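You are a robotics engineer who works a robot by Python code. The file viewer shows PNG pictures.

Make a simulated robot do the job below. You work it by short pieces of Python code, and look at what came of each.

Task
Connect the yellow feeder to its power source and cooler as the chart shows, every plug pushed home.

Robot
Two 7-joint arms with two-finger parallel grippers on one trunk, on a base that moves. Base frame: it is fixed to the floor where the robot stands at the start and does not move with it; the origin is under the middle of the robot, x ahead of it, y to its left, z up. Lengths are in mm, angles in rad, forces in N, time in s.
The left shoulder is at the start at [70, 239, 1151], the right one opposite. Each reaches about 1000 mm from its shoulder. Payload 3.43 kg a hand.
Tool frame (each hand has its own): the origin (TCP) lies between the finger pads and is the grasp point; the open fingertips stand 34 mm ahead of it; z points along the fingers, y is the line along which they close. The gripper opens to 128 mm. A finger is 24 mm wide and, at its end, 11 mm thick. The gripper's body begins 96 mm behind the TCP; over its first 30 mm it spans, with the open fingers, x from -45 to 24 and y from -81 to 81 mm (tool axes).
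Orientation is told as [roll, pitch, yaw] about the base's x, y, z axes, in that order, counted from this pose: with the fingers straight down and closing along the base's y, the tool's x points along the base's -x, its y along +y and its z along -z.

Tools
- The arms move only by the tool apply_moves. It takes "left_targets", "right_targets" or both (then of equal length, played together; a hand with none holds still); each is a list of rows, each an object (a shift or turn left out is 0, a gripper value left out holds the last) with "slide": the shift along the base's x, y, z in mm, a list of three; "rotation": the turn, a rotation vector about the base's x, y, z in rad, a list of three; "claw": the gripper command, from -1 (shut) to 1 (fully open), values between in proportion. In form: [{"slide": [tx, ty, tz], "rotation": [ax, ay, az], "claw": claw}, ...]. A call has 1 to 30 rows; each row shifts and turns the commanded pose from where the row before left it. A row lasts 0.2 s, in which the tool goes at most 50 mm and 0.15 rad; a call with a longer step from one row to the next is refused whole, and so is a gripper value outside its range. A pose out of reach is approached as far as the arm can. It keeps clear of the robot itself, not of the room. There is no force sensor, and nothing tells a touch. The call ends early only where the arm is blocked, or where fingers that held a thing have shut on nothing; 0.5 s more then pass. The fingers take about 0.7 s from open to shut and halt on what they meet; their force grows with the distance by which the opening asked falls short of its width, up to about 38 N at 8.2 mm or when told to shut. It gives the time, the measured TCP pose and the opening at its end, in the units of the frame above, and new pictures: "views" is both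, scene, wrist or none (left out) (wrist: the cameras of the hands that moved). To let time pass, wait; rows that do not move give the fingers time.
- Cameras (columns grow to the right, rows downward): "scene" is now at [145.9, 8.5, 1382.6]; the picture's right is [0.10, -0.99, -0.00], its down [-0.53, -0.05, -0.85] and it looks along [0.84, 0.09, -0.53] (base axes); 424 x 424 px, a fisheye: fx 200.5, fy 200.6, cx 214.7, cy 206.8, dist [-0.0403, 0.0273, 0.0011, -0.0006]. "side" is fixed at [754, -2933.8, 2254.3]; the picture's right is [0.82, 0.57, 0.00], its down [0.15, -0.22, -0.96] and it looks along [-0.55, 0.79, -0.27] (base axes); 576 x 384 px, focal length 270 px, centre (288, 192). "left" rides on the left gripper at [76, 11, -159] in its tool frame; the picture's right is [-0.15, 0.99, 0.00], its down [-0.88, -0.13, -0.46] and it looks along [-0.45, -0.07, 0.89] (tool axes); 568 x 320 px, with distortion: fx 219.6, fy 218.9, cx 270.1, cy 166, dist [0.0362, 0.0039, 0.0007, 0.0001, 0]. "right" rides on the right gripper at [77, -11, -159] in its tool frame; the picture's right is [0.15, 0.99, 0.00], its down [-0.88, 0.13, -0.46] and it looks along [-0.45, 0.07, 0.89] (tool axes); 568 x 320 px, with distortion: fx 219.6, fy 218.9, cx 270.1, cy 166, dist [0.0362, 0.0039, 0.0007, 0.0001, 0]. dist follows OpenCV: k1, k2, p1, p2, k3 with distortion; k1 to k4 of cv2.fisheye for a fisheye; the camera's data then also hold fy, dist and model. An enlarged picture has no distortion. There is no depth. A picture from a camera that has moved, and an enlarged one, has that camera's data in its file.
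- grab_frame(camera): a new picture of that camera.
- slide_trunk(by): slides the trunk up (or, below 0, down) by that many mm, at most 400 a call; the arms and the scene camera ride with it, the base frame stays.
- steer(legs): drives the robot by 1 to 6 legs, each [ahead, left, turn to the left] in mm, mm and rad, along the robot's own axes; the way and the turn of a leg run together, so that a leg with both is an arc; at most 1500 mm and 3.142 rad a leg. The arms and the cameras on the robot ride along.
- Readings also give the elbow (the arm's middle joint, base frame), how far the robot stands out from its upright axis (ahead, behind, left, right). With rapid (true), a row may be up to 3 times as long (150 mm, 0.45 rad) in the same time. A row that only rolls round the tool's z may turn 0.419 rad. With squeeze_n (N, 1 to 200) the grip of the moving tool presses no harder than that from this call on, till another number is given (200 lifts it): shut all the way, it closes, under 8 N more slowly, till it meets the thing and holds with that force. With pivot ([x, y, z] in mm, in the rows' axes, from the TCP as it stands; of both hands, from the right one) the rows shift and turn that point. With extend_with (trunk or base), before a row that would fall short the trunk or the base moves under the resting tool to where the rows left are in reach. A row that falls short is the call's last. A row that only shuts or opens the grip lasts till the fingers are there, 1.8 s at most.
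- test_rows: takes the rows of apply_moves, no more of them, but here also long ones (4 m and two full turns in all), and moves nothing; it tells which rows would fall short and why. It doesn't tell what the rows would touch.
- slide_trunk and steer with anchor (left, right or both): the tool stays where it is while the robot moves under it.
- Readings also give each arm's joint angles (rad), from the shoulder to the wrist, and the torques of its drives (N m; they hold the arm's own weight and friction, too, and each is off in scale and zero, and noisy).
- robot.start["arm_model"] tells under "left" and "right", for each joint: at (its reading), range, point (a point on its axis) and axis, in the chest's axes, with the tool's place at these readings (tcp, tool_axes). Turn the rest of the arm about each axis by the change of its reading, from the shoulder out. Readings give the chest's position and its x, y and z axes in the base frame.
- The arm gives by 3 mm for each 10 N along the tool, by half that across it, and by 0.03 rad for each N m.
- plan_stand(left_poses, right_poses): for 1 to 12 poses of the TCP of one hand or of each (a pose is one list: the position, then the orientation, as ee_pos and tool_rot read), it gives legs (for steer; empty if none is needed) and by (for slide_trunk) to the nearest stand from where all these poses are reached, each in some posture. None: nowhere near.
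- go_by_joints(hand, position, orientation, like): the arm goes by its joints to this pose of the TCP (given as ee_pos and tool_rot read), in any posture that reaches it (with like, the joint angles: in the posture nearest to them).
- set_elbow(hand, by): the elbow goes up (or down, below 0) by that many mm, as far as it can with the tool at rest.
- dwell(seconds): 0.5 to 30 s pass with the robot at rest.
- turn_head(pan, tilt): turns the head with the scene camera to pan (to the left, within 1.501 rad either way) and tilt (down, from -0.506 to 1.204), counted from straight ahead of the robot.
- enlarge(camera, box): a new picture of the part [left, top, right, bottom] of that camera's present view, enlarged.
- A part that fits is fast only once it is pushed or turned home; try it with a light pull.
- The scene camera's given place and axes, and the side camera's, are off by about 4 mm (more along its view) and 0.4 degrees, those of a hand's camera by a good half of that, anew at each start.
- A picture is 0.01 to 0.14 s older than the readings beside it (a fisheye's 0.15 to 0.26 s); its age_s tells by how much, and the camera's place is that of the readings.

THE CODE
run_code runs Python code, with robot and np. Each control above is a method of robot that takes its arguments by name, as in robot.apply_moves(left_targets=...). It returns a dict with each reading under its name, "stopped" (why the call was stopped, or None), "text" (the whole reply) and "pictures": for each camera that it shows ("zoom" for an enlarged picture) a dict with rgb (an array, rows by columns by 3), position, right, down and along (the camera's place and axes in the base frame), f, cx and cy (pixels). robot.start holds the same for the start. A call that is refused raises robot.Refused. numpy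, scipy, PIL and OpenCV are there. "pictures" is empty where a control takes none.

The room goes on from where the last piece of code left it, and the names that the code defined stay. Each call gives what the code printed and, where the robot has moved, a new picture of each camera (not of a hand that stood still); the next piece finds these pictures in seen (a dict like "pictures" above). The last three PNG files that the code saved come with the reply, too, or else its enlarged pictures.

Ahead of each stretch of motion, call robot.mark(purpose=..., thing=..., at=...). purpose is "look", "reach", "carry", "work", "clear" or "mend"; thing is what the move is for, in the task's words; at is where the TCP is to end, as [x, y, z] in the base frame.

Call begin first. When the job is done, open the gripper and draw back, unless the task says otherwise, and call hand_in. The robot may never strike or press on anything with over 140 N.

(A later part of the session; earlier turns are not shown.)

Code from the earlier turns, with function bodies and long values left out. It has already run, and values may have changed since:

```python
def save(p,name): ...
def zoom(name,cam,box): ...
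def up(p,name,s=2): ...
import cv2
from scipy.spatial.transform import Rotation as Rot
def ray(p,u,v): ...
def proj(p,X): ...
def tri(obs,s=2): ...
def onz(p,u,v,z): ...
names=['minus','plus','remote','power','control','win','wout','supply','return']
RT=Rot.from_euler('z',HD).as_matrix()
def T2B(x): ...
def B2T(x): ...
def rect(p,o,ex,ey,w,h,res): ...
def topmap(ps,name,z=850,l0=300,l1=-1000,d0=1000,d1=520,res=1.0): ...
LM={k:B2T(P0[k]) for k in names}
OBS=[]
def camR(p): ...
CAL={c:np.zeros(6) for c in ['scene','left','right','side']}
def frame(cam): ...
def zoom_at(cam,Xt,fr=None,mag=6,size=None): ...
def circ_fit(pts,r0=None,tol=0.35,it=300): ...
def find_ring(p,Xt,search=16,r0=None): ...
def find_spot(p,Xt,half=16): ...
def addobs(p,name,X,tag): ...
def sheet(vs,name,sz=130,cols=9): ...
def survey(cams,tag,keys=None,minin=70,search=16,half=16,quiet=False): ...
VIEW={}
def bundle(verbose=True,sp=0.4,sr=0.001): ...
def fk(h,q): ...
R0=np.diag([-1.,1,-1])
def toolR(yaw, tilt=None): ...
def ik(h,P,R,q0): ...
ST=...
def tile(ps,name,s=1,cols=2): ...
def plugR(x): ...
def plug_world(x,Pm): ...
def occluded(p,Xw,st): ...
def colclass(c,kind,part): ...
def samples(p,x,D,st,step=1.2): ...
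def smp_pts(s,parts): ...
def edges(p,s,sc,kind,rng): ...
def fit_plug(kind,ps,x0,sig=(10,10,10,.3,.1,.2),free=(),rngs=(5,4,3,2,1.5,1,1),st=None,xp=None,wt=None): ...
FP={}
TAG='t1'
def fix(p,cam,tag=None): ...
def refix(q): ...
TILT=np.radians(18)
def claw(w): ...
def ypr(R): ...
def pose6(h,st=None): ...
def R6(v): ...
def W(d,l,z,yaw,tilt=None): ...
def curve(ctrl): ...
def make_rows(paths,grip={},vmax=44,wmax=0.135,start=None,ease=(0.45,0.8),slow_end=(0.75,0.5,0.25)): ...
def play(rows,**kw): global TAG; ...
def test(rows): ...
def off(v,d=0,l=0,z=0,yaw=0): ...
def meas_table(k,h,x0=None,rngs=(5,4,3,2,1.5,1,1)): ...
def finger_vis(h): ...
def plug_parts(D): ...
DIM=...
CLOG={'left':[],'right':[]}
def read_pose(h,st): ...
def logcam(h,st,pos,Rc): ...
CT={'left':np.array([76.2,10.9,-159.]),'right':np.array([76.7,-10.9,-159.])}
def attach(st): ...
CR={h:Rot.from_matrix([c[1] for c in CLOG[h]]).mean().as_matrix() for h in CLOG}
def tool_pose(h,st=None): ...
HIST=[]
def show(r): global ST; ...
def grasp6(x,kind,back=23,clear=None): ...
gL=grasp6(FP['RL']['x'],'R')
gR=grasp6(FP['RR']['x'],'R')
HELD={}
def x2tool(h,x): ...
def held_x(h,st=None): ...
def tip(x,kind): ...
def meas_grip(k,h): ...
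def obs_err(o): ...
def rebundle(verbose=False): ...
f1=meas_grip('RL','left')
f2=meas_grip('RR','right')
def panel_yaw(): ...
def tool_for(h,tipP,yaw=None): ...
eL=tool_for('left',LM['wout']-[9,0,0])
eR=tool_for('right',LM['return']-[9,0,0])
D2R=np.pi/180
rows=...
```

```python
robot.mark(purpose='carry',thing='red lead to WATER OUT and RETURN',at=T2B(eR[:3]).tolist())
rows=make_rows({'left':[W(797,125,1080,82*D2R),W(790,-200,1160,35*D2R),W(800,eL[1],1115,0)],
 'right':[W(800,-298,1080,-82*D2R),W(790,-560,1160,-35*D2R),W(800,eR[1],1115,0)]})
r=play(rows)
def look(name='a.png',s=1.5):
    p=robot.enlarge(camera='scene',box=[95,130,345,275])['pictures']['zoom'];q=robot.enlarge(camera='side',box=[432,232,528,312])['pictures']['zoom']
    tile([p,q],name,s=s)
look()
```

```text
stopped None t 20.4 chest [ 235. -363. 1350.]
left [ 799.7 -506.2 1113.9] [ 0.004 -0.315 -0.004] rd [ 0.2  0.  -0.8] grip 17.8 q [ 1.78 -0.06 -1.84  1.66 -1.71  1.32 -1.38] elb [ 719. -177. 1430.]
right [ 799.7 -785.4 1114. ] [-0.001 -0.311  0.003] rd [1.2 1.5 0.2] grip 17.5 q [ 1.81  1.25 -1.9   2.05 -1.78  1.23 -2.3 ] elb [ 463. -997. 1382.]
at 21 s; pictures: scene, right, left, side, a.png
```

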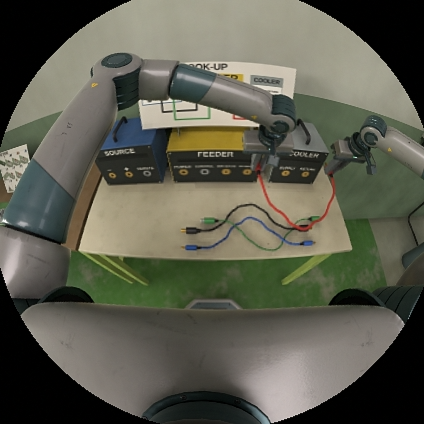

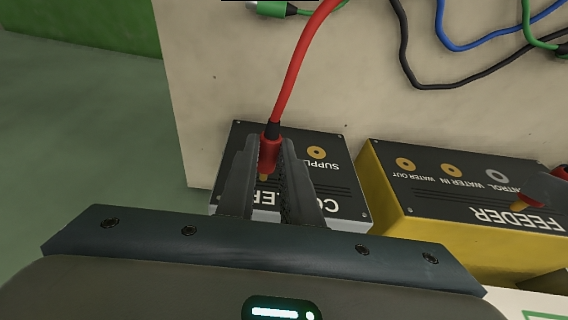

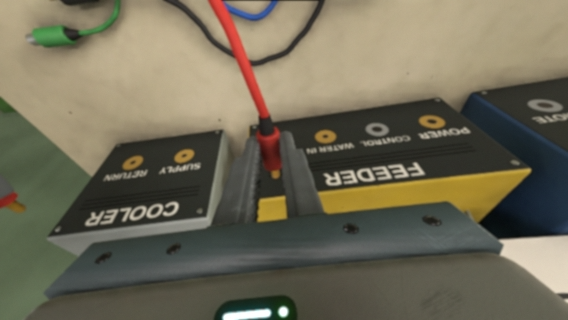

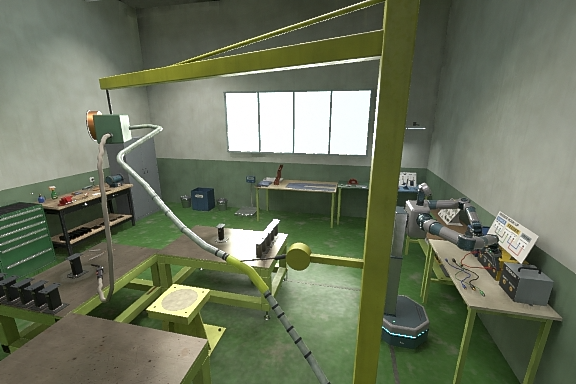

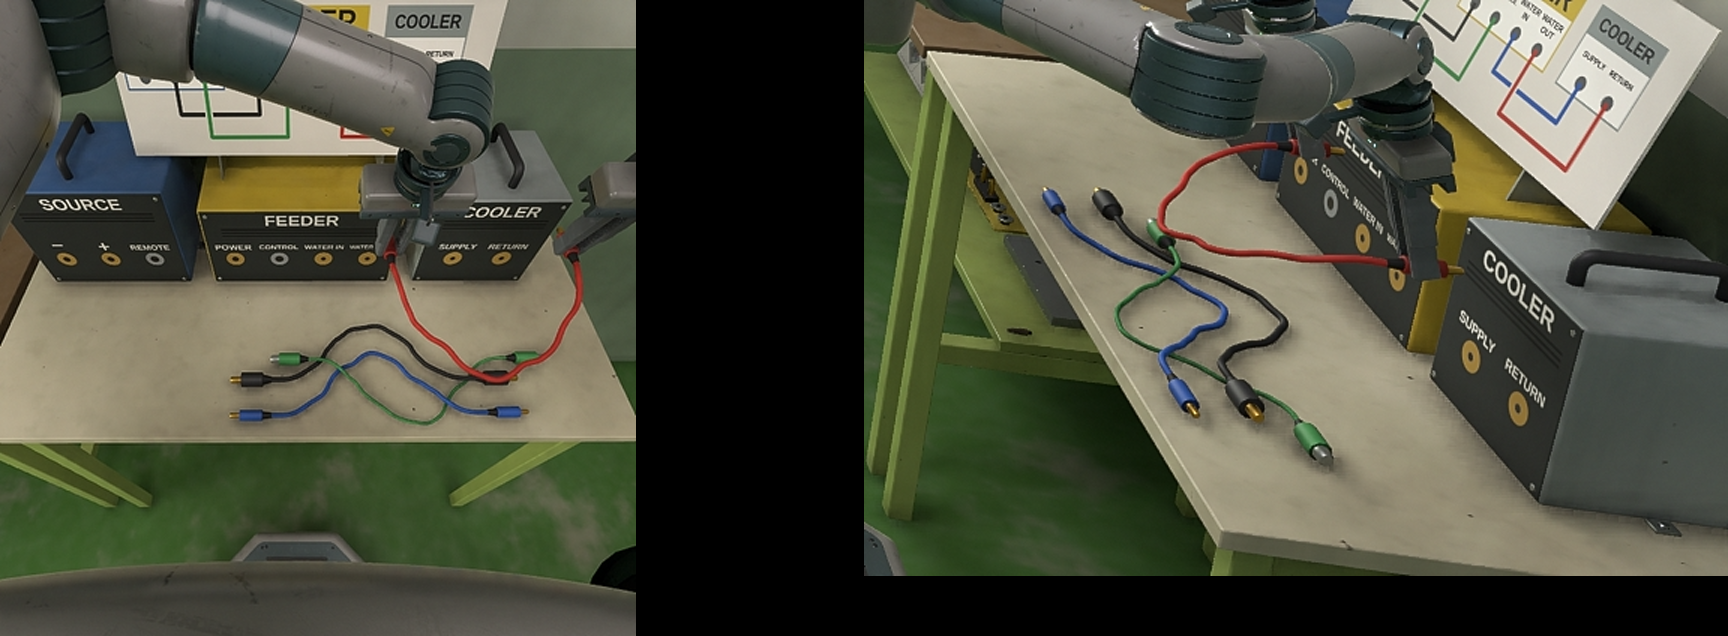

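```python
vs=survey(['scene','left','right'],TAG,half=8,search=8,quiet=True);sheet(vs,'a.png',sz=100,cols=12)
rebundle(True)
OTH={'left':'right','right':'left'}
def meas_held(h,cams=None,update=True,sig=(.7,.7,.7,.02,.015,.15),rngs=(2,1.5,1,1)):
    k=HELD[h][0];x0=held_x(h);c=x0[:3]+plugR(x0)@[-14,0,0];ps=[]
    for cam in cams or [h]:
        p=zoom_at(cam,c if cam!=OTH[h] else tip(x0,k[0]),size=66)
        if p is not None: ps.append(p)
    f=fit_plug(k[0],ps,x0,sig=sig,rngs=rngs);f['ps']=ps
    print(k,[p['cam'] for p in ps],'x',f['x'].round(3),'dx',(f['x']-x0).round(3),'tip',tip(f['x'],k[0]).round(2),f['n'],round(f['rms'],3))
    if update: HELD[h]=(k,*x2tool(h,f['x']))
    return f
vv=[]
for h in OTH:
    meas_held(h,update=False)
    f=meas_held(h,[h,OTH[h],'scene'],update=False,sig=(2,2,2,.03,.03,.15));vv+=f['vis']
tile(vv,'b.png',cols=3,s=0.8)
```

```text
cost 23.8 n 107 rms 0.07 worst [('scene', 't20.4', 'win', np.float64(0.34)), ('scene', 't20.4', 'minus', np.float64(0.32)), ('scene', 't0', 's4', np.float64(0.31))]
cost 23.8 n 107 rms 0.07 worst [('scene', 't20.4', 'win', np.float64(0.34)), ('scene', 't20.4', 'minus', np.float64(0.32)), ('scene', 't0', 's4', np.float64(0.31))]
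minus [933.36 109.   924.72] [0.49 0.46 1.  ]
plus [933.63  18.93 924.73] [0.43 0.42 1.  ]
remote [933.92 -71.24 924.74] [0.39 0.41 1.  ]
power [ 934.35 -236.42  924.74] [0.36 0.4  1.  ]
control [ 934.66 -326.51  924.75] [0.36 0.44 1.  ]
win [ 934.86 -416.71  924.75] [0.39 0.46 1.  ]
wout [ 935.14 -506.89  924.75] [0.43 0.49 1.  ]
supply [ 935.62 -682.25  924.74] [0.54 0.57 1.  ]
return [ 935.93 -782.54  924.75] [0.62 0.65 1.  ]
s1 [ 664.94 -315.9   849.36] [0.38 0.38 1.02]
s2 [ 637.99 -574.55  849.35] [0.48 0.5  1.02]
s4 [ 878.43 -257.53  849.36] [0.39 0.4  1.02]
s5 [786.78 -79.74 849.35] [0.38 0.36 1.02]
s3 [ 856.87 -886.32  849.36] [0.73 0.75 1.02]
s6 [723.83 125.18 849.36] [0.44 0.4  1.02]
s7 [ 916.07 -617.17  849.36] [0.9  0.78 1.02]
scene [ 4.13 -1.32 -0.22] [ 5.7  1.  -2.7]
left [-0.21 -0.47  0.  ] [-0.1 -0.4  2.5]
right [ 0.62 -1.66 -2.07] [ 3.6  3.6 -2.2]
('right', 't12.8') [-0.21 -0.1   0.16] [ 0.1 -0.3 -0. ]
('right', 't14.9') [ 0.   -0.14 -0.  ] [ 0.1  0.  -0.1]
('right', 't20.4') [ 0.11  0.69 -0.26] [-1.1  0.9  0.3]
('scene', 't0') [-0.01  0.03 -0.04] [-0.2  0.1  0.1]
('scene', 't1') [ 0.06 -0.43 -0.13] [ 1.9 -0.3 -0.2]
('scene', 't12.8') [-0.1   0.1   0.11] [-0.3  0.   0.1]
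('scene', 't14.9') [0.04 0.13 0.03] [-0.4  0.1  0. ]
('scene', 't20.4') [0.11 0.11 0.03] [-0.4  0.  -0.1]
RL ['left'] x [ 831.344 -507.058 1084.531    0.009   -0.019    0.048] dx [-0.028 -0.211  0.256  0.004 -0.006 -0.058] tip [ 849.34 -506.9  1084.87] [112] 0.148
RL ['left', 'right', 'scene'] x [ 829.978 -506.943 1085.335    0.006    0.       0.055] dx [-1.394 -0.096  1.06   0.001  0.013 -0.051] tip [ 847.98 -506.84 1085.33] [111, 54, 50] 0.188
RR ['right'] x [ 832.941 -784.538 1085.685   -0.006   -0.014   -0.083] dx [ 0.609  0.208  0.811 -0.003 -0.001 -0.011] tip [ 850.94 -784.65 1085.94] [116] 0.159
RR ['right', 'left', 'scene'] x [ 832.219 -784.562 1086.623   -0.003   -0.      -0.082] dx [-0.113  0.184  1.749 -0.     0.012 -0.01 ] tip [ 850.22 -784.61 1086.63] [115, 61, 87] 0.218
at 32 s; pictures: a.png, b.png
```

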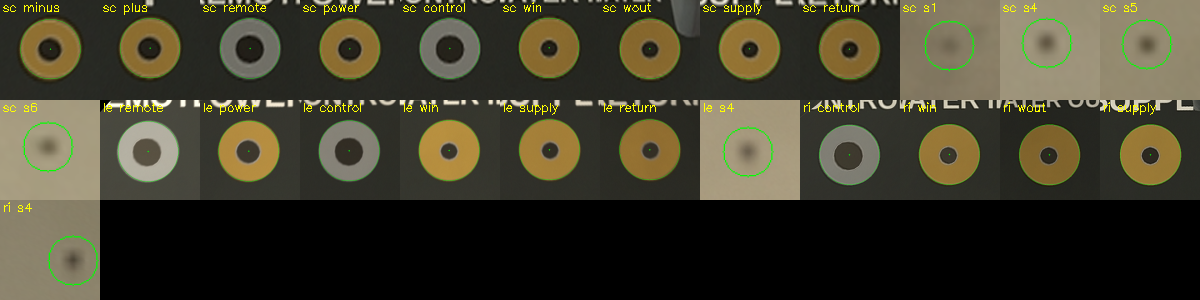

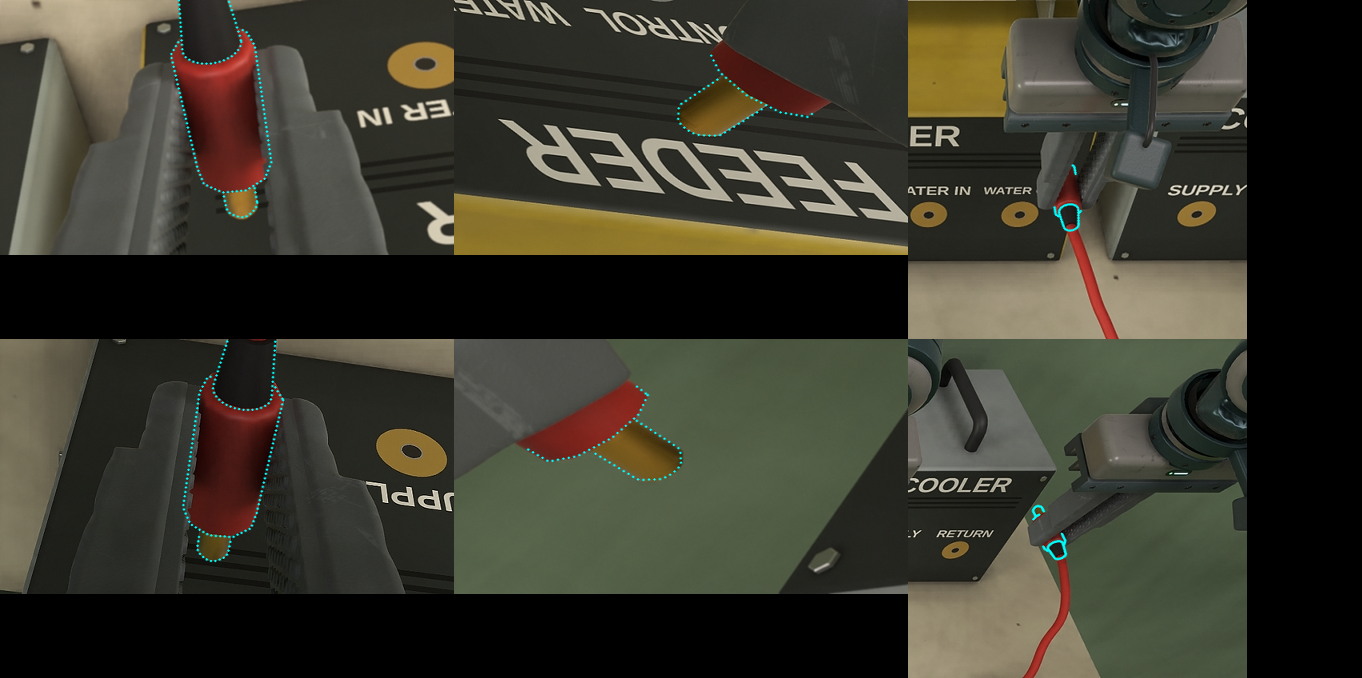

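```python
def tool_pose(h,st=None):
    st=st or ST
    if h+'_cam' not in st: return read_pose(h,st)
    pos,Rc=st[h+'_cam'];v=VIEW.get((h,'t%.1f'%st['t']),np.zeros(6))
    pos=pos+Rc@v[:3];Rc=Rc@Rot.from_rotvec(v[3:]).as_matrix();R=RT.T@Rc@CR[h].T
    return B2T(pos)-R@CT[h],R
print([pose6(h).round(2) for h in OTH]);attach(ST);print([pose6(h).round(2) for h in OTH])
for h in OTH: meas_held(h,[h,OTH[h],'scene'],sig=(1,1,1,.03,.03,.15))
eL=tool_for('left',LM['wout']-[8,0,0]);eR=tool_for('right',LM['return']-[8,0,0]);print(eL,eR)
r=play(make_rows({'left':[off(eL,d=-25,z=15),eL],'right':[off(eR,d=-25,z=15),eR]},vmax=36))
def align(pairs,name='b.png',extra=True):
    rings=[k for k in LM if k not in pairs.values()]
    vs=survey(['scene','left','right'],TAG,keys=rings,half=7,search=5,quiet=True)+survey(['scene','left','right'],TAG,keys=list(pairs.values()),search=4,quiet=True,minin=45)
    attach(ST);rebundle();vv=[]
    for h,s in pairs.items():
        f=meas_held(h,[h,OTH[h],'scene'] if extra else [h],sig=(.8,.8,.8,.02,.015,.15));x=f['x'];t=tip(x,HELD[h][0][0])
        print('  ',s,'tip-socket',(t-LM[s]).round(2),'seen by',[o['cam'] for o in OBS if o['tag']==TAG and o['name']==s])
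        for p,im in zip(f['ps'],f['vis']):
            a=np.linspace(0,2*np.pi,50)
            for q in proj(p,T2B(LM[s]+18*np.c_[0*a,np.cos(a),np.sin(a)])): cv2.circle(im,(int(q[0]),int(q[1])),1,(0,255,0),-1)
        vv+=[im[(im.shape[0]-319)//2:(im.shape[0]-319)//2+319,(im.shape[1]-400)//2:(im.shape[1]-400)//2+400] for im in f['vis']]
    tile(vv,name,cols=3);return vs
vs=align({'left':'wout','right':'return'});sheet(vs,'a.png',sz=100,cols=12)
```

```text
[array([ 799.74, -506.44, 1113.69,    0.  ,   -0.31,   -0.  ]), array([ 800.11, -785.08, 1114.76,   -0.  ,   -0.31,    0.  ])]
[array([ 799.65, -506.69, 1113.71,    0.  ,   -0.32,   -0.  ]), array([ 800.16, -785.01, 1114.77,   -0.  ,   -0.31,    0.  ])]
RL ['left', 'right', 'scene'] x [ 830.076 -506.921 1085.345    0.006   -0.       0.032] dx [-1.225  0.376  1.236  0.002  0.013 -0.075] tip [ 848.08 -506.81 1085.35] [110, 54, 55] 0.202
RR ['right', 'left', 'scene'] x [ 832.209 -784.567 1086.616   -0.002   -0.      -0.047] dx [-0.596 -0.29   0.914  0.001  0.013  0.024] tip [ 850.21 -784.6  1086.62] [115, 60, 76] 0.213
[ 878.722 -506.721  953.119   -0.001   -0.315    0.   ] [ 877.889 -783.071  952.915    0.005   -0.312    0.   ]
stopped None t 40.3 chest [ 236. -363. 1351.]
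left [ 879.1 -505.4  952.2] [-0.005 -0.314  0.005] rd [ 0.6 -0.3  0.6] grip 17.8 q [ 1.51 -0.13 -1.99  1.28 -1.86  1.13 -1.59] elb [ 722. -204. 1312.]
right [ 878.3 -781.4  952.3] [ 0.008 -0.313 -0.002] rd [-1.3  0.9 -1.1] grip 17.5 q [ 1.52  1.03 -1.97  1.7  -1.93  0.91 -2.31] elb [ 546. -951. 1323.]
cost 26.9 n 126 rms 0.07 worst [('scene', 't0', 's4', np.float64(0.38)), ('scene', 't20.4', 'win', np.float64(0.37)), ('scene', 't20.4', 'minus', np.float64(0.33))]
RL ['left', 'right', 'scene'] x [ 910.248 -507.297  924.191   -0.001   -0.004    0.04 ] dx [ 0.423 -0.185 -0.07  -0.    -0.005  0.001] tip [ 928.25 -507.32  924.26] [113, 55, 22] 0.133
   wout tip-socket [-6.56 -0.59 -0.39] seen by ['left', 'right']
RR ['right', 'left', 'scene'] x [ 909.759 -781.217  924.142    0.002   -0.002   -0.026] dx [-0.565  0.08  -0.124 -0.002 -0.001  0.027] tip [ 927.76 -781.17  924.18] [114, 60, 63] 0.169
   return tip-socket [-7.67  1.07 -0.47] seen by ['scene', 'left', 'right']
at 47 s; pictures: scene, right, left, side, b.png, a.png
```

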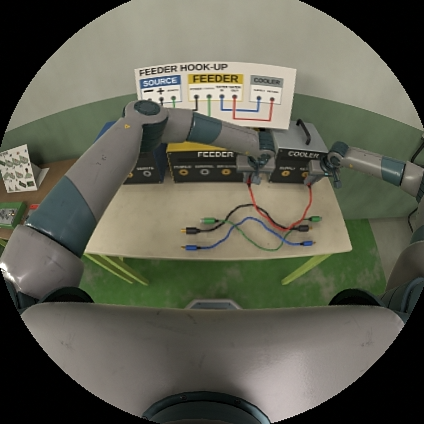

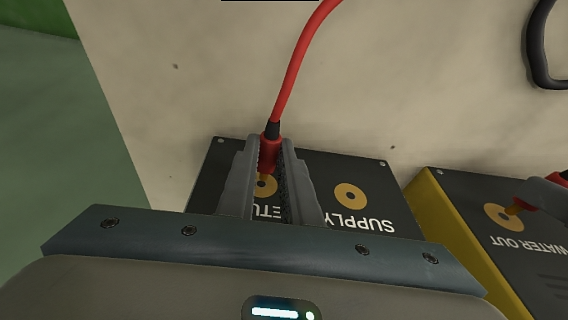

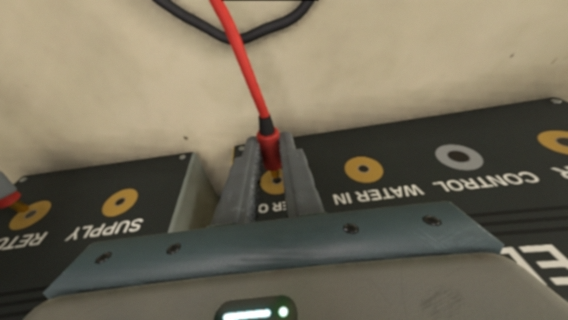

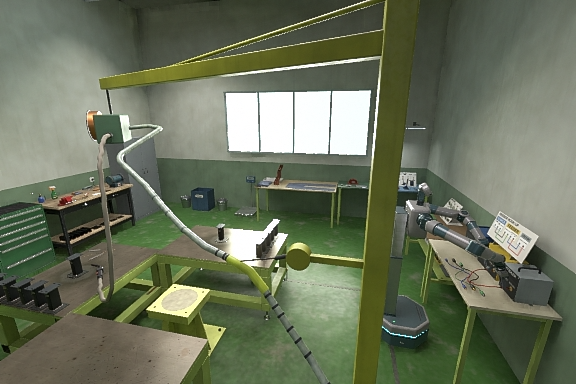

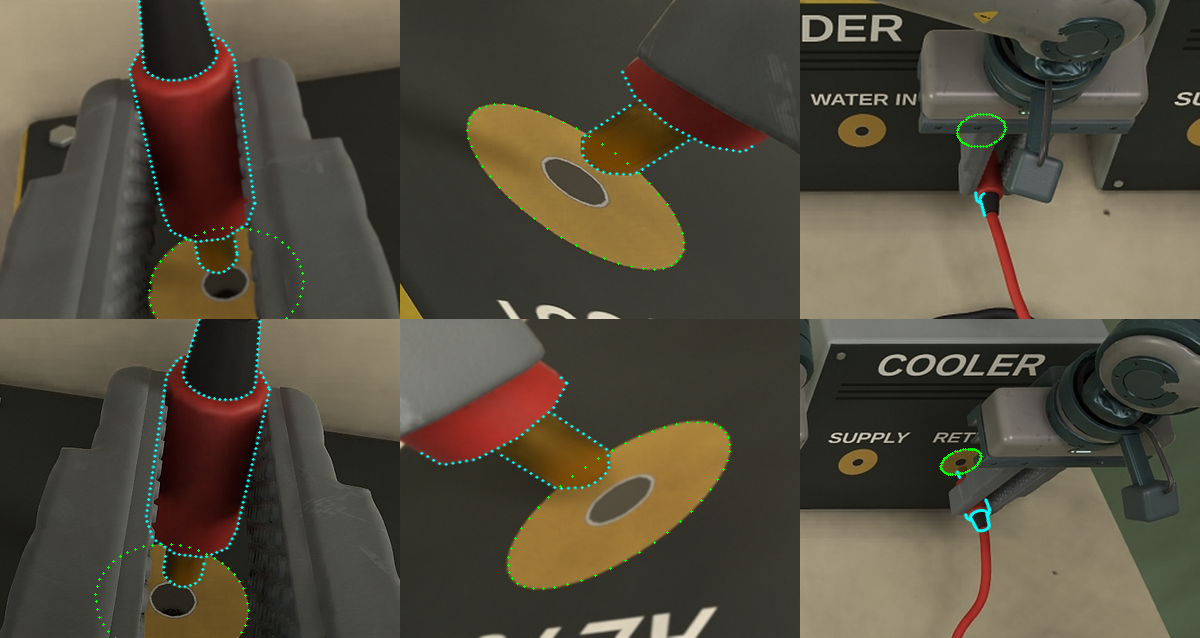

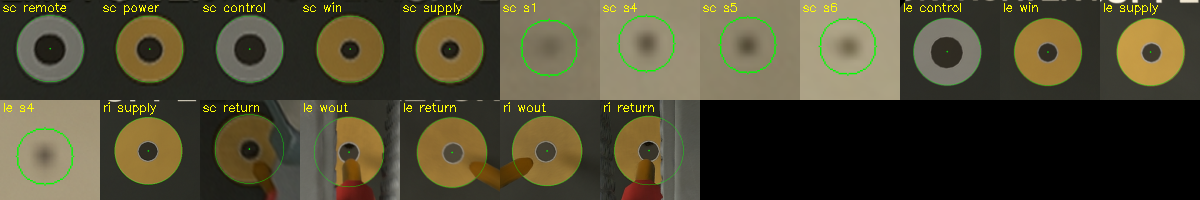

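```python
import time
def settle(n=8):
    last=None
    for i in range(n):
        cur=np.r_[robot.grab_frame(camera='left')['pictures']['left']['position'],robot.grab_frame(camera='right')['pictures']['right']['position']]
        if last is not None and abs(cur-last).max()<0.15: break
        last=cur;time.sleep(0.15)
    attach(ST)
def NV(): y=panel_yaw();return np.array([np.cos(y),np.sin(y),0])
def steps(d,**kw):
    rows={h+'_targets':[dict(slide=T2B(v).tolist()) for v in vs] for h,vs in d.items()}
    r=play(rows,**kw);settle();return r
def wrench(h,st,st0):
    q=np.array(st[h+'_joint angles']);p,R,_=fk(h,q);J=np.array([(fk(h,q+1e-4*e)[0]-p)/1e-4/1000 for e in np.eye(7)])
    return np.linalg.lstsq(J,np.array(st[h+'_joint torques'])-st0[h+'_joint torques'],rcond=None)[0].round(1)
def status(pairs,name='b.png',extra=True):
    vv=[];out={}
    vs=survey(list(OTH) if extra else list(pairs),TAG,keys=[k for k in names if min(abs(LM[k][1]-LM[s][1]) for s in pairs.values())<200],search=4,quiet=True,minin=60);attach(ST);rebundle()
    for h,s in pairs.items():
        f=meas_held(h,[h,OTH[h]] if extra else [h],sig=(1.5,.5,.5,.02,.015,.1),update=False);x=f['x'];out[h]=x[:3]-LM[s]
        print('  ',s,'shoulder-socket',out[h].round(2),'tool moved',(pose6(h)-pose6(h,PRE)).round(3),'F',wrench(h,ST,PRE))
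        vv+=[p['rgb'][:,84:484] for p in f['ps']]
    tile(vv,name,cols=2);return out
PRE=ST;pairs={'left':'wout','right':'return'}
robot.mark(purpose='work',thing='red plugs into WATER OUT and RETURN',at=T2B(eR[:3]+[26,0,0]).tolist())
def enter(pairs,depth=7):
    d={}
    for h,s in pairs.items():
        e=LM[s]-tip(held_x(h),HELD[h][0][0]);n=NV()
        d[h]=[e-3.5*n,3.5*n,depth/2*n,depth/2*n]
    return steps(d)
enter(pairs);g=status(pairs)
```

```text
stopped None t 48.4 chest [ 236. -362. 1351.]
left [ 890.8 -506.2  953.5] [-0.004 -0.308  0.005] rd [0.9 0.2 0.7] grip 17.8 q [ 1.5  -0.14 -1.98  1.23 -1.83  1.13 -1.64] elb [ 719. -206. 1313.]
right [ 890.8 -782.8  953.5] [ 0.008 -0.308 -0.001] rd [-0.1  0.7  0.1] grip 17.5 q [ 1.51  1.   -1.96  1.65 -1.89  0.9  -2.35] elb [ 555. -942. 1325.]
cost 27.7 n 132 rms 0.07 worst [('scene', 't0', 's4', np.float64(0.38)), ('scene', 't20.4', 'win', np.float64(0.36)), ('scene', 't20.4', 'minus', np.float64(0.33))]
RL ['left', 'right'] x [ 921.799 -506.663  924.695    0.001    0.004    0.027] dx [-0.046  0.052 -0.116  0.     0.003 -0.014] tip [ 939.8  -506.65  924.62] [107, 46] 0.147
   wout shoulder-socket [-12.86   0.01   0.08] tool moved [11.918  0.427  0.761  0.001  0.005  0.001] F [ 3.8 -2.9 -0.2]
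RR ['right', 'left'] x [ 922.656 -782.231  924.693    0.003    0.002   -0.028] dx [ 0.279  0.094 -0.354 -0.    -0.001 -0.003] tip [ 940.66 -782.17  924.66] [106, 48] 0.147
   return shoulder-socket [-12.58  -0.11   0.08] tool moved [12.87  -1.234  1.053  0.001  0.005  0.001] F [ 1.7 -1.6  3.8]
at 48 s; pictures: scene, right, left, side, b.png
```

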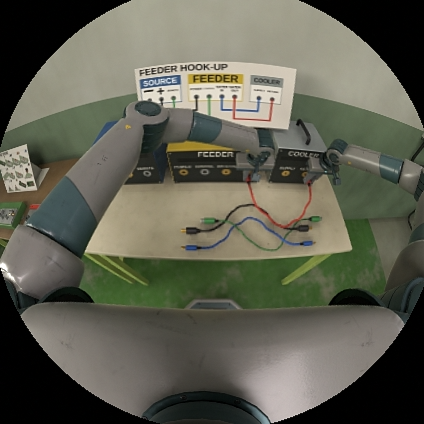

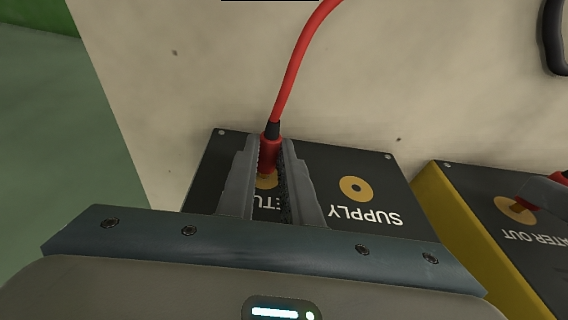

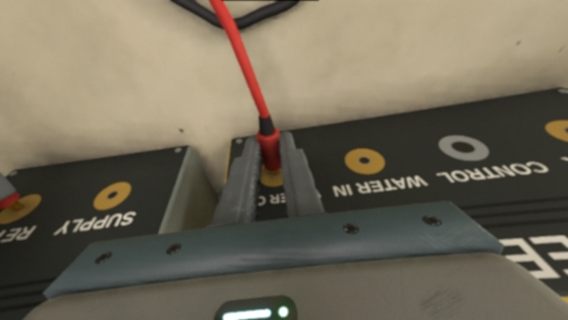

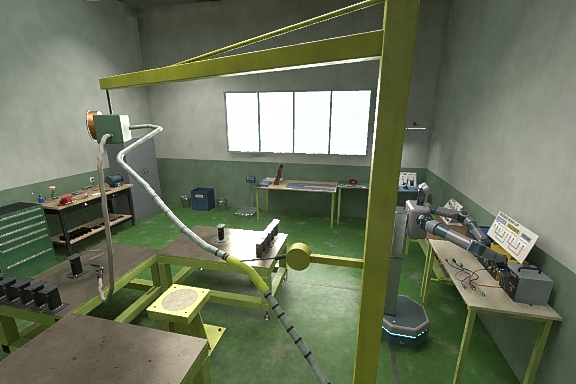

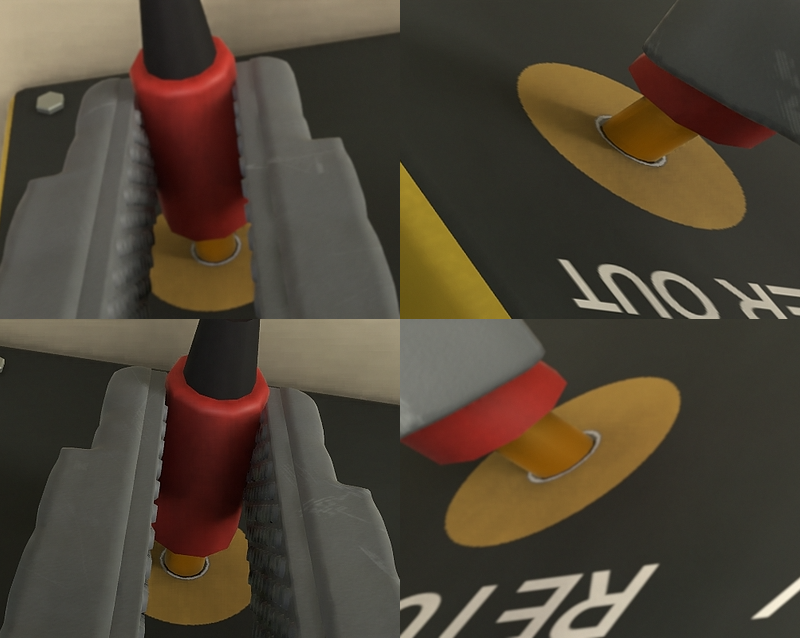

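```python
n=NV()
steps({h:[5*n,5*n,3*n,2*n] for h in pairs});g=status(pairs)
```

```text
stopped None t 49.6 chest [ 232. -361. 1351.]
left [ 901.  -506.   954.5] [-0.004 -0.298  0.007] rd [-0.4 -0.1 -1.4] grip 17.8 q [ 1.49 -0.15 -1.98  1.16 -1.8   1.13 -1.7 ] elb [ 718. -213. 1309.]
right [ 899.2 -782.7  954.8] [ 0.01  -0.297 -0.   ] rd [ 0.6  0.5 -1.8] grip 17.5 q [ 1.51  0.97 -1.95  1.59 -1.84  0.91 -2.4 ] elb [ 565. -936. 1321.]
cost 30.8 n 138 rms 0.07 worst [('scene', 't0', 's4', np.float64(0.37)), ('scene', 't20.4', 'win', np.float64(0.36)), ('scene', 't20.4', 'minus', np.float64(0.32))]
RL ['left', 'right'] x [ 930.209 -506.436  925.088    0.004    0.013    0.043] dx [-0.317  0.129  0.031  0.003  0.001 -0.001] tip [ 948.21 -506.36  924.85] [99, 32] 0.152
   wout shoulder-socket [-4.46  0.15  0.32] tool moved [20.705  0.388  1.214  0.002  0.016  0.003] F [15.2 -5.2 -0.5]
RR ['right', 'left'] x [ 931.143 -782.231  925.106    0.005    0.007   -0.05 ] dx [ 0.68   0.207 -0.512 -0.    -0.007 -0.025] tip [ 949.14 -782.14  924.98] [102, 37] 0.162
   return shoulder-socket [-4.16 -0.26  0.34] tool moved [21.301 -1.472  1.868  0.002  0.016  0.001] F [14.2 -2.8  2. ]
at 50 s; pictures: scene, right, left, side, b.png
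```

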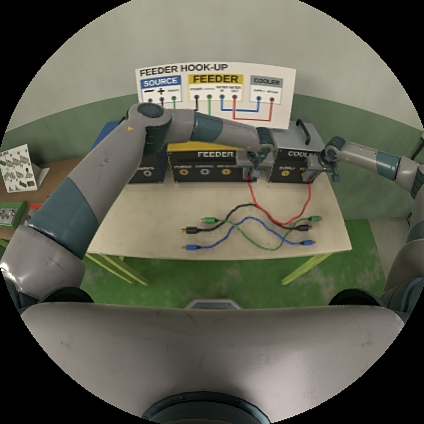

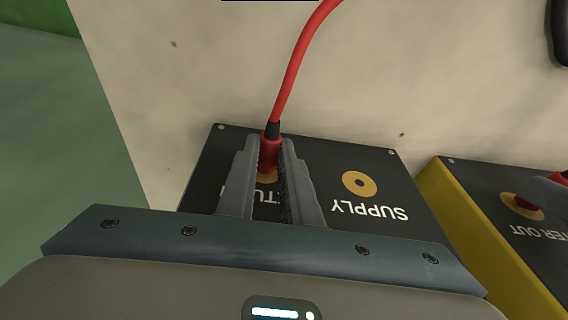

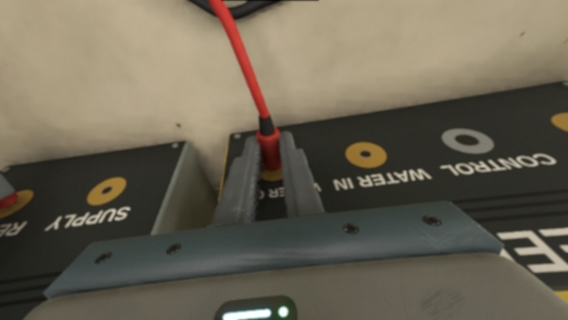

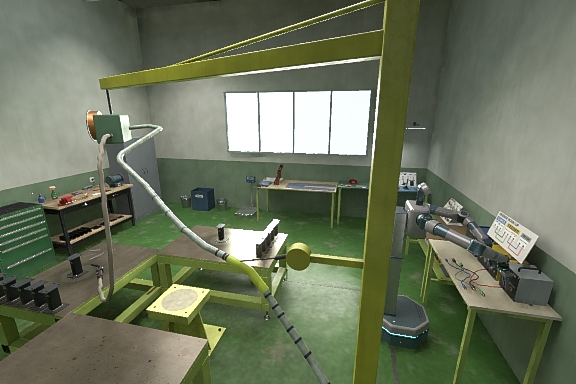

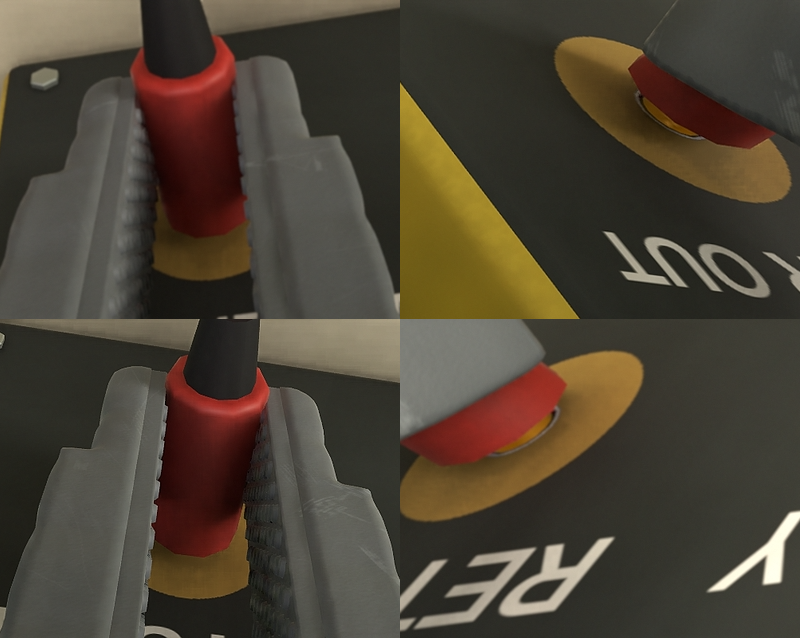

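```python
def press(amts,pitch=0.,dz=0.,parts=(.5,.3,.2),dl={}):
    n=NV();rows={}
    for h,a in amts.items():
        arm=pose6(h)[:3]-held_x(h)[:3];w=np.array([0,pitch,0.]);v=a*n+np.cross(w,arm)+[0,dl.get(h,0),dz]
        rows[h+'_targets']=[dict(slide=T2B(v*p).tolist(),rotation=T2B(w*p).tolist()) for p in parts]
    r=play(rows);settle();return r
press({'left':8,'right':8},pitch=-0.016,dz=-0.7);g=status(pairs)
```

```text
stopped None t 50.5 chest [ 227. -362. 1352.]
left [ 904.  -504.3  953.9] [-0.006 -0.308  0.01 ] rd [ 0.3 -1.4 -0.8] grip 17.8 q [ 1.48 -0.15 -1.98  1.13 -1.81  1.12 -1.72] elb [ 719. -215. 1301.]
right [ 903.5 -783.4  953.4] [ 0.009 -0.303  0.   ] rd [-0.3  1.7 -2.1] grip 17.5 q [ 1.5   0.96 -1.95  1.57 -1.83  0.9  -2.41] elb [ 570. -931. 1321.]
cost 40.2 n 144 rms 0.07 worst [('scene', 't0', 's4', np.float64(0.37)), ('scene', 't20.4', 'win', np.float64(0.35)), ('scene', 't20.4', 'minus', np.float64(0.32))]
RL ['left', 'right'] x [ 934.613 -506.419  924.89     0.002    0.004    0.046] dx [-0.263 -0.066 -0.083  0.001  0.003  0.001] tip [ 952.61 -506.38  924.82] [105, 28] 0.149
   wout shoulder-socket [-0.03  0.1   0.07] tool moved [24.801  0.374  0.762  0.001  0.005  0.004] F [22.9 -6.  -1.9]
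RR ['right', 'left'] x [ 935.384 -782.072  924.909    0.004    0.008   -0.04 ] dx [ 0.392  0.335 -0.465 -0.001  0.001 -0.017] tip [ 953.38 -782.    924.76] [107, 32] 0.183
   return shoulder-socket [ 0.15 -0.23  0.09] tool moved [25.685 -1.458  1.471  0.001  0.009  0.003] F [22.1 -3.   0.9]
at 50 s; pictures: scene, right, left, side, b.png
```

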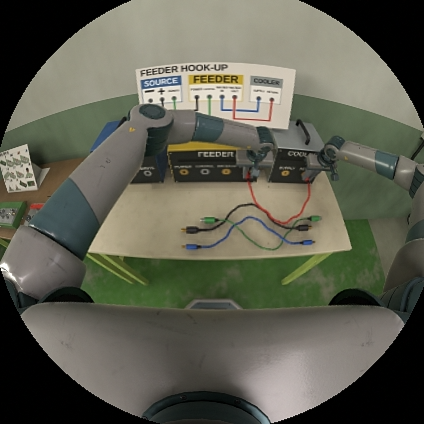

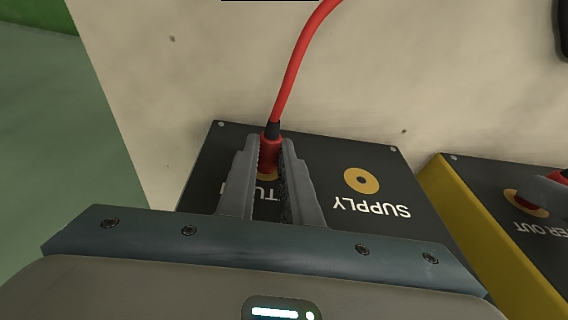

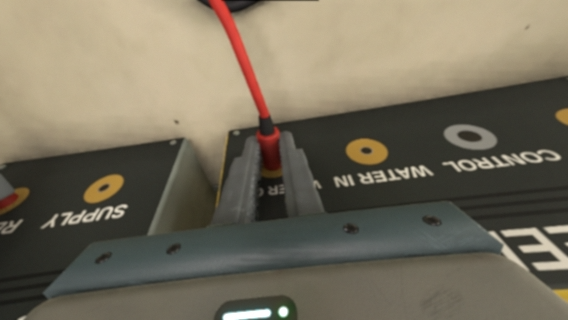

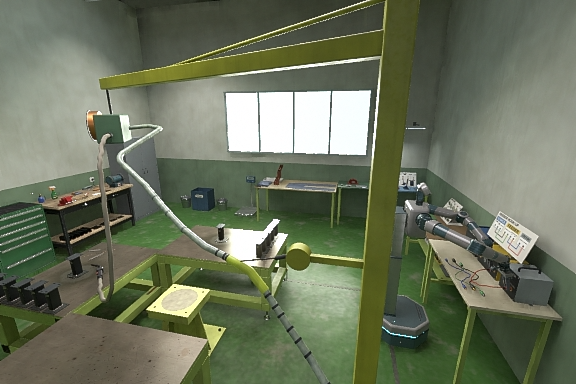

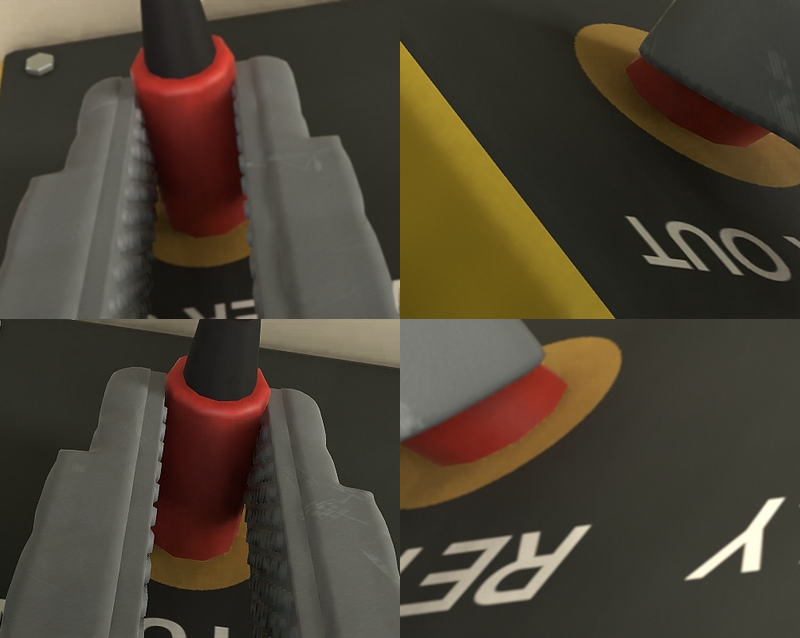

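```python
press({'left':-15,'right':-15},pitch=0.016,dz=0.7,parts=(.4,.35,.25));g=status(pairs);look('a.png')
```

```text
stopped None t 51.6 chest [ 239. -362. 1350.]
left [ 903.5 -505.8  953.4] [-0.007 -0.32   0.007] rd [ 0.5  0.3 -0.8] grip 17.8 q [ 1.5  -0.14 -1.98  1.2  -1.84  1.12 -1.66] elb [ 718. -210. 1308.]
right [ 903.2 -783.4  952.8] [ 0.003 -0.317  0.004] rd [-0.   0.5 -1.2] grip 17.5 q [ 1.52  0.98 -1.97  1.62 -1.87  0.89 -2.36] elb [ 564. -937. 1328.]
cost 41.7 n 150 rms 0.07 worst [('scene', 't0', 's4', np.float64(0.37)), ('scene', 't20.4', 'win', np.float64(0.35)), ('scene', 't20.4', 'minus', np.float64(0.33))]
RL ['left', 'right'] x [ 934.83  -506.364  924.668    0.001   -0.012    0.058] dx [ 0.014 -0.075 -0.202  0.003 -0.002  0.015] tip [ 952.83 -506.34  924.89] [106, 28] 0.154
   wout shoulder-socket [ 0.18  0.16 -0.1 ] tool moved [24.45   0.527  0.25  -0.001 -0.007  0.003] F [-4.1  0.5  2.3]
RR ['right', 'left'] x [ 935.332 -782.107  924.625   -0.002   -0.012   -0.026] dx [ 0.498  0.286 -0.23  -0.003 -0.006 -0.005] tip [ 953.33 -782.14  924.84] [107, 31] 0.166
   return shoulder-socket [ 0.12 -0.25 -0.14] tool moved [25.147 -1.343  0.547 -0.003 -0.004  0.005] F [-4.4 -1.   3.4]
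at 52 s; pictures: scene, side, b.png, a.png
```

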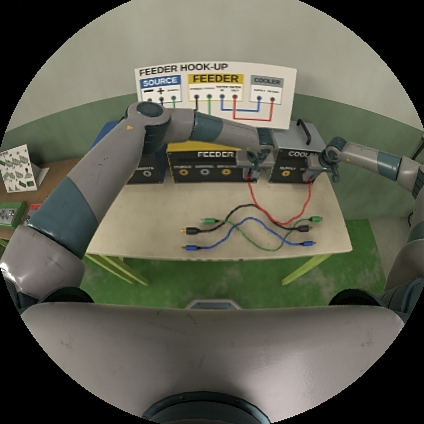

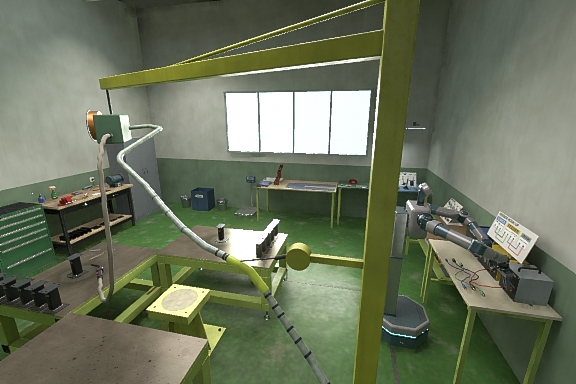

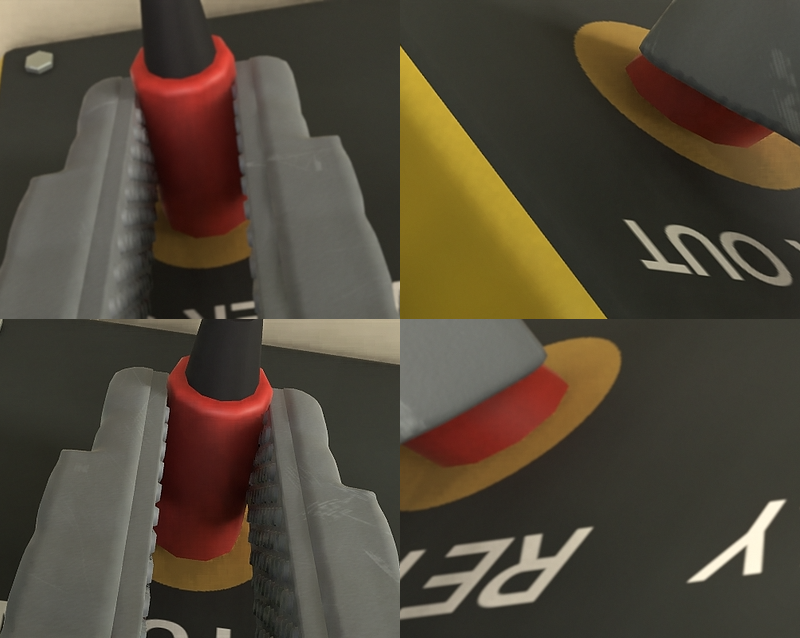

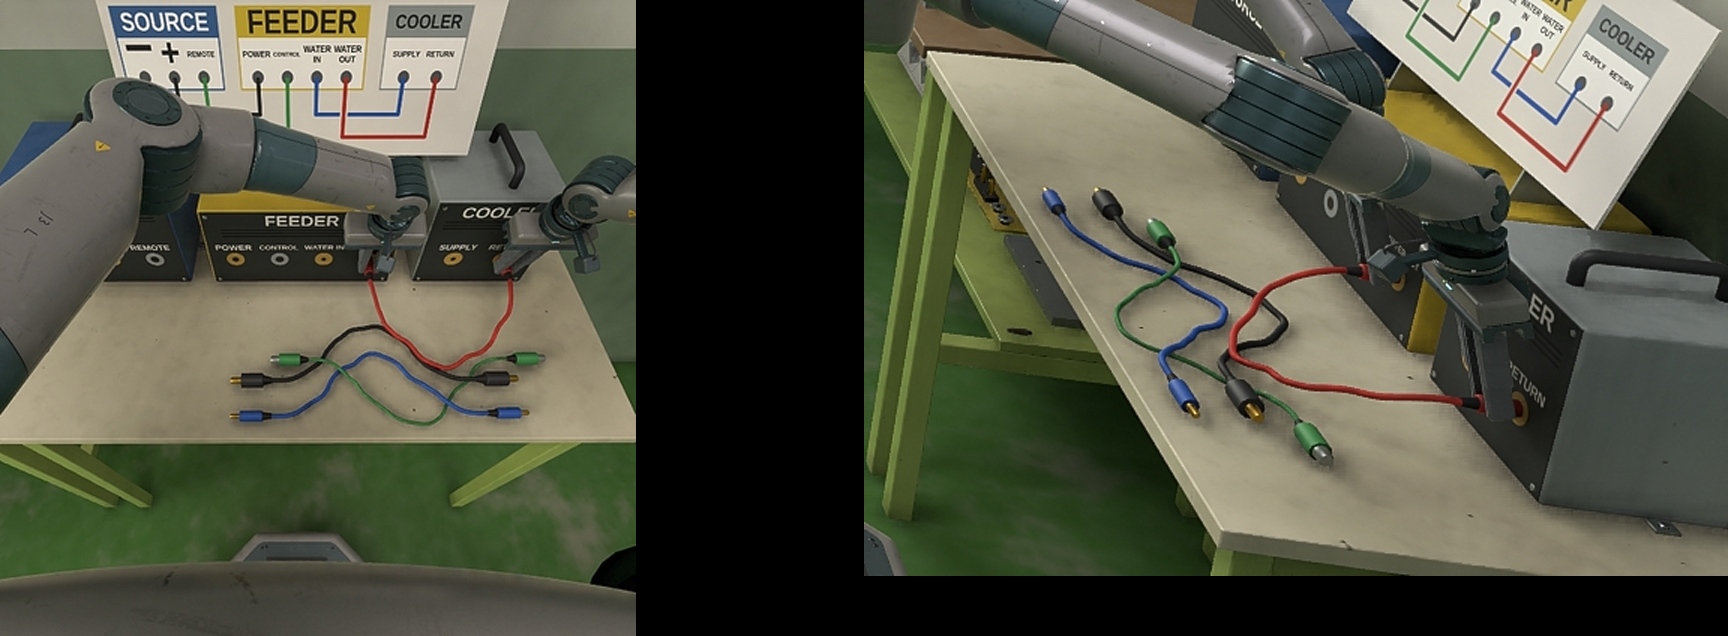

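```python
BODY=np.array([[x,y,z] for x in(-45,24) for y in(-81,81) for z in(-96,-135)]+[[x,y,z] for x in(55,105) for y in(-35,35) for z in(-150,-195)]+[[x,y,34] for x in(-12,12) for y in(-33,33)]+[[x,y,-236] for x in(-45,45) for y in(-45,45)],float)
def clearance(paths):
    u=np.linspace(0,1,80);PP={}
    for h in OTH:
        V=curve([pose6(h)]+list(paths[h]))(u) if h in paths else np.tile(pose6(h),(80,1))
        P=np.array([v[:3]+BODY@R6(v).T for v in V]);PP[h]=P
        box=np.maximum(934-P[...,0],P[...,2]-np.where(P[...,1]>-135,1095,1075));chart=np.maximum(975+(P[...,2]-1085).clip(0)*0.4-P[...,0],P[...,2]-1340)
        print(h,'min gap box',box.min().round(0),'chart',chart.min().round(0),'table',(P[...,2].min()-849.4).round(0))
    print('hands',np.linalg.norm(PP['left'][:,:,None]-PP['right'][:,None],axis=3).min().round(0))
def prefix(rows,pre):
    for k in rows: rows[k]=[dict(r) for r in pre.get(k[:-8],[{}]*len(next(iter(pre.values()))))]+rows[k]
    return rows
FP['GL']['x']=np.array([735.0,-329.6,861,1.54,0,0]);FP['BL']['x']=np.array([690.1,-260.6,863,1.58,0,0]);FP['UL']['x']=np.array([621.7,-262.7,859,1.58,0,0])
gL=grasp6(FP['GL']['x'],'G');aL=pose6('left');aR=pose6('right')
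paths={'left':[off(aL,d=-22,z=70),W(760,-390,1020,70*D2R),off(gL,z=42)],'right':[off(aR,d=-22,z=70),W(830,-790,1030,-10*D2R),W(770,-790,1030,-25*D2R)]}
clearance(paths);rows=prefix(make_rows(paths),{'left':[dict(claw=claw(40))],'right':[dict(claw=claw(40))]});test(rows)
robot.mark(purpose='clear',thing='red plugs',at=T2B(off(aL,d=-22,z=70)[:3]).tolist())
r=play({k:v[:1] for k,v in rows.items()})
robot.mark(purpose='reach',thing='left plug of the green lead',at=T2B(gL[:3]).tolist())
r=play(make_rows(paths));settle()
vs=survey(['scene','left','right'],TAG,half=7,search=5,quiet=True);rebundle()
f=meas_table('GL','left');tile(f['vis'],'b.png')
def tmap(name='a.png',z=855):
    ps=[fix(robot.enlarge(camera='scene',box=b)['pictures']['zoom'],'scene') for b in ([70,140,360,300],[80,165,190,270],[165,165,275,270],[250,165,360,270])]
    topmap(ps,name,z=z,d1=480)
tmap()
```

```text
left min gap box 8.0 chart 49.0 table 45.0
right min gap box 9.0 chart 50.0 table 67.0
hands 115.0
16 rows: every row is in reach
stopped None t 52.7 chest [ 237. -363. 1350.]
left [ 901.6 -506.6  954.3] [-0.008 -0.314  0.008] rd [-0.5 -0.5 -1. ] grip 40.1 q [ 1.5  -0.14 -1.98  1.2  -1.83  1.12 -1.67] elb [ 718. -210. 1308.]
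right [ 900.6 -782.7  953. ] [ 0.004 -0.316  0.005] rd [-0.1  1.5  0.4] grip 39.9 q [ 1.52  0.99 -1.97  1.62 -1.87  0.89 -2.36] elb [ 561. -938. 1324.]
stopped None t 56.1 chest [ 235. -362. 1350.]
left [ 733.  -361.5  930.8] [ 1.537 -0.319 -0.004] rd [-0.8  0.4 -1.6] grip 40.1 q [ 1.48  0.06 -2.    1.69 -1.71  1.47  0.08] elb [ 726. -125. 1296.]
right [ 769.7 -789.9 1030.5] [-0.434 -0.315 -0.002] rd [-0.5 -0.3 -1.9] grip 39.9 q [ 1.66  1.22 -1.96  2.12 -2.04  1.24 -1.7 ] elb [ 474. -989. 1354.]
cost 49.3 n 166 rms 0.07 worst [('scene', 't0', 's4', np.float64(0.41)), ('scene', 't20.4', 'win', np.float64(0.35)), ('scene', 't20.4', 'minus', np.float64(0.31))]
GL [ 734.913 -327.636  860.947    1.549    0.018    0.012] [162] 0.15 in tool [-10.2  -0.8  75.8]
at 56 s; pictures: scene, right, left, side, b.png, a.png
```

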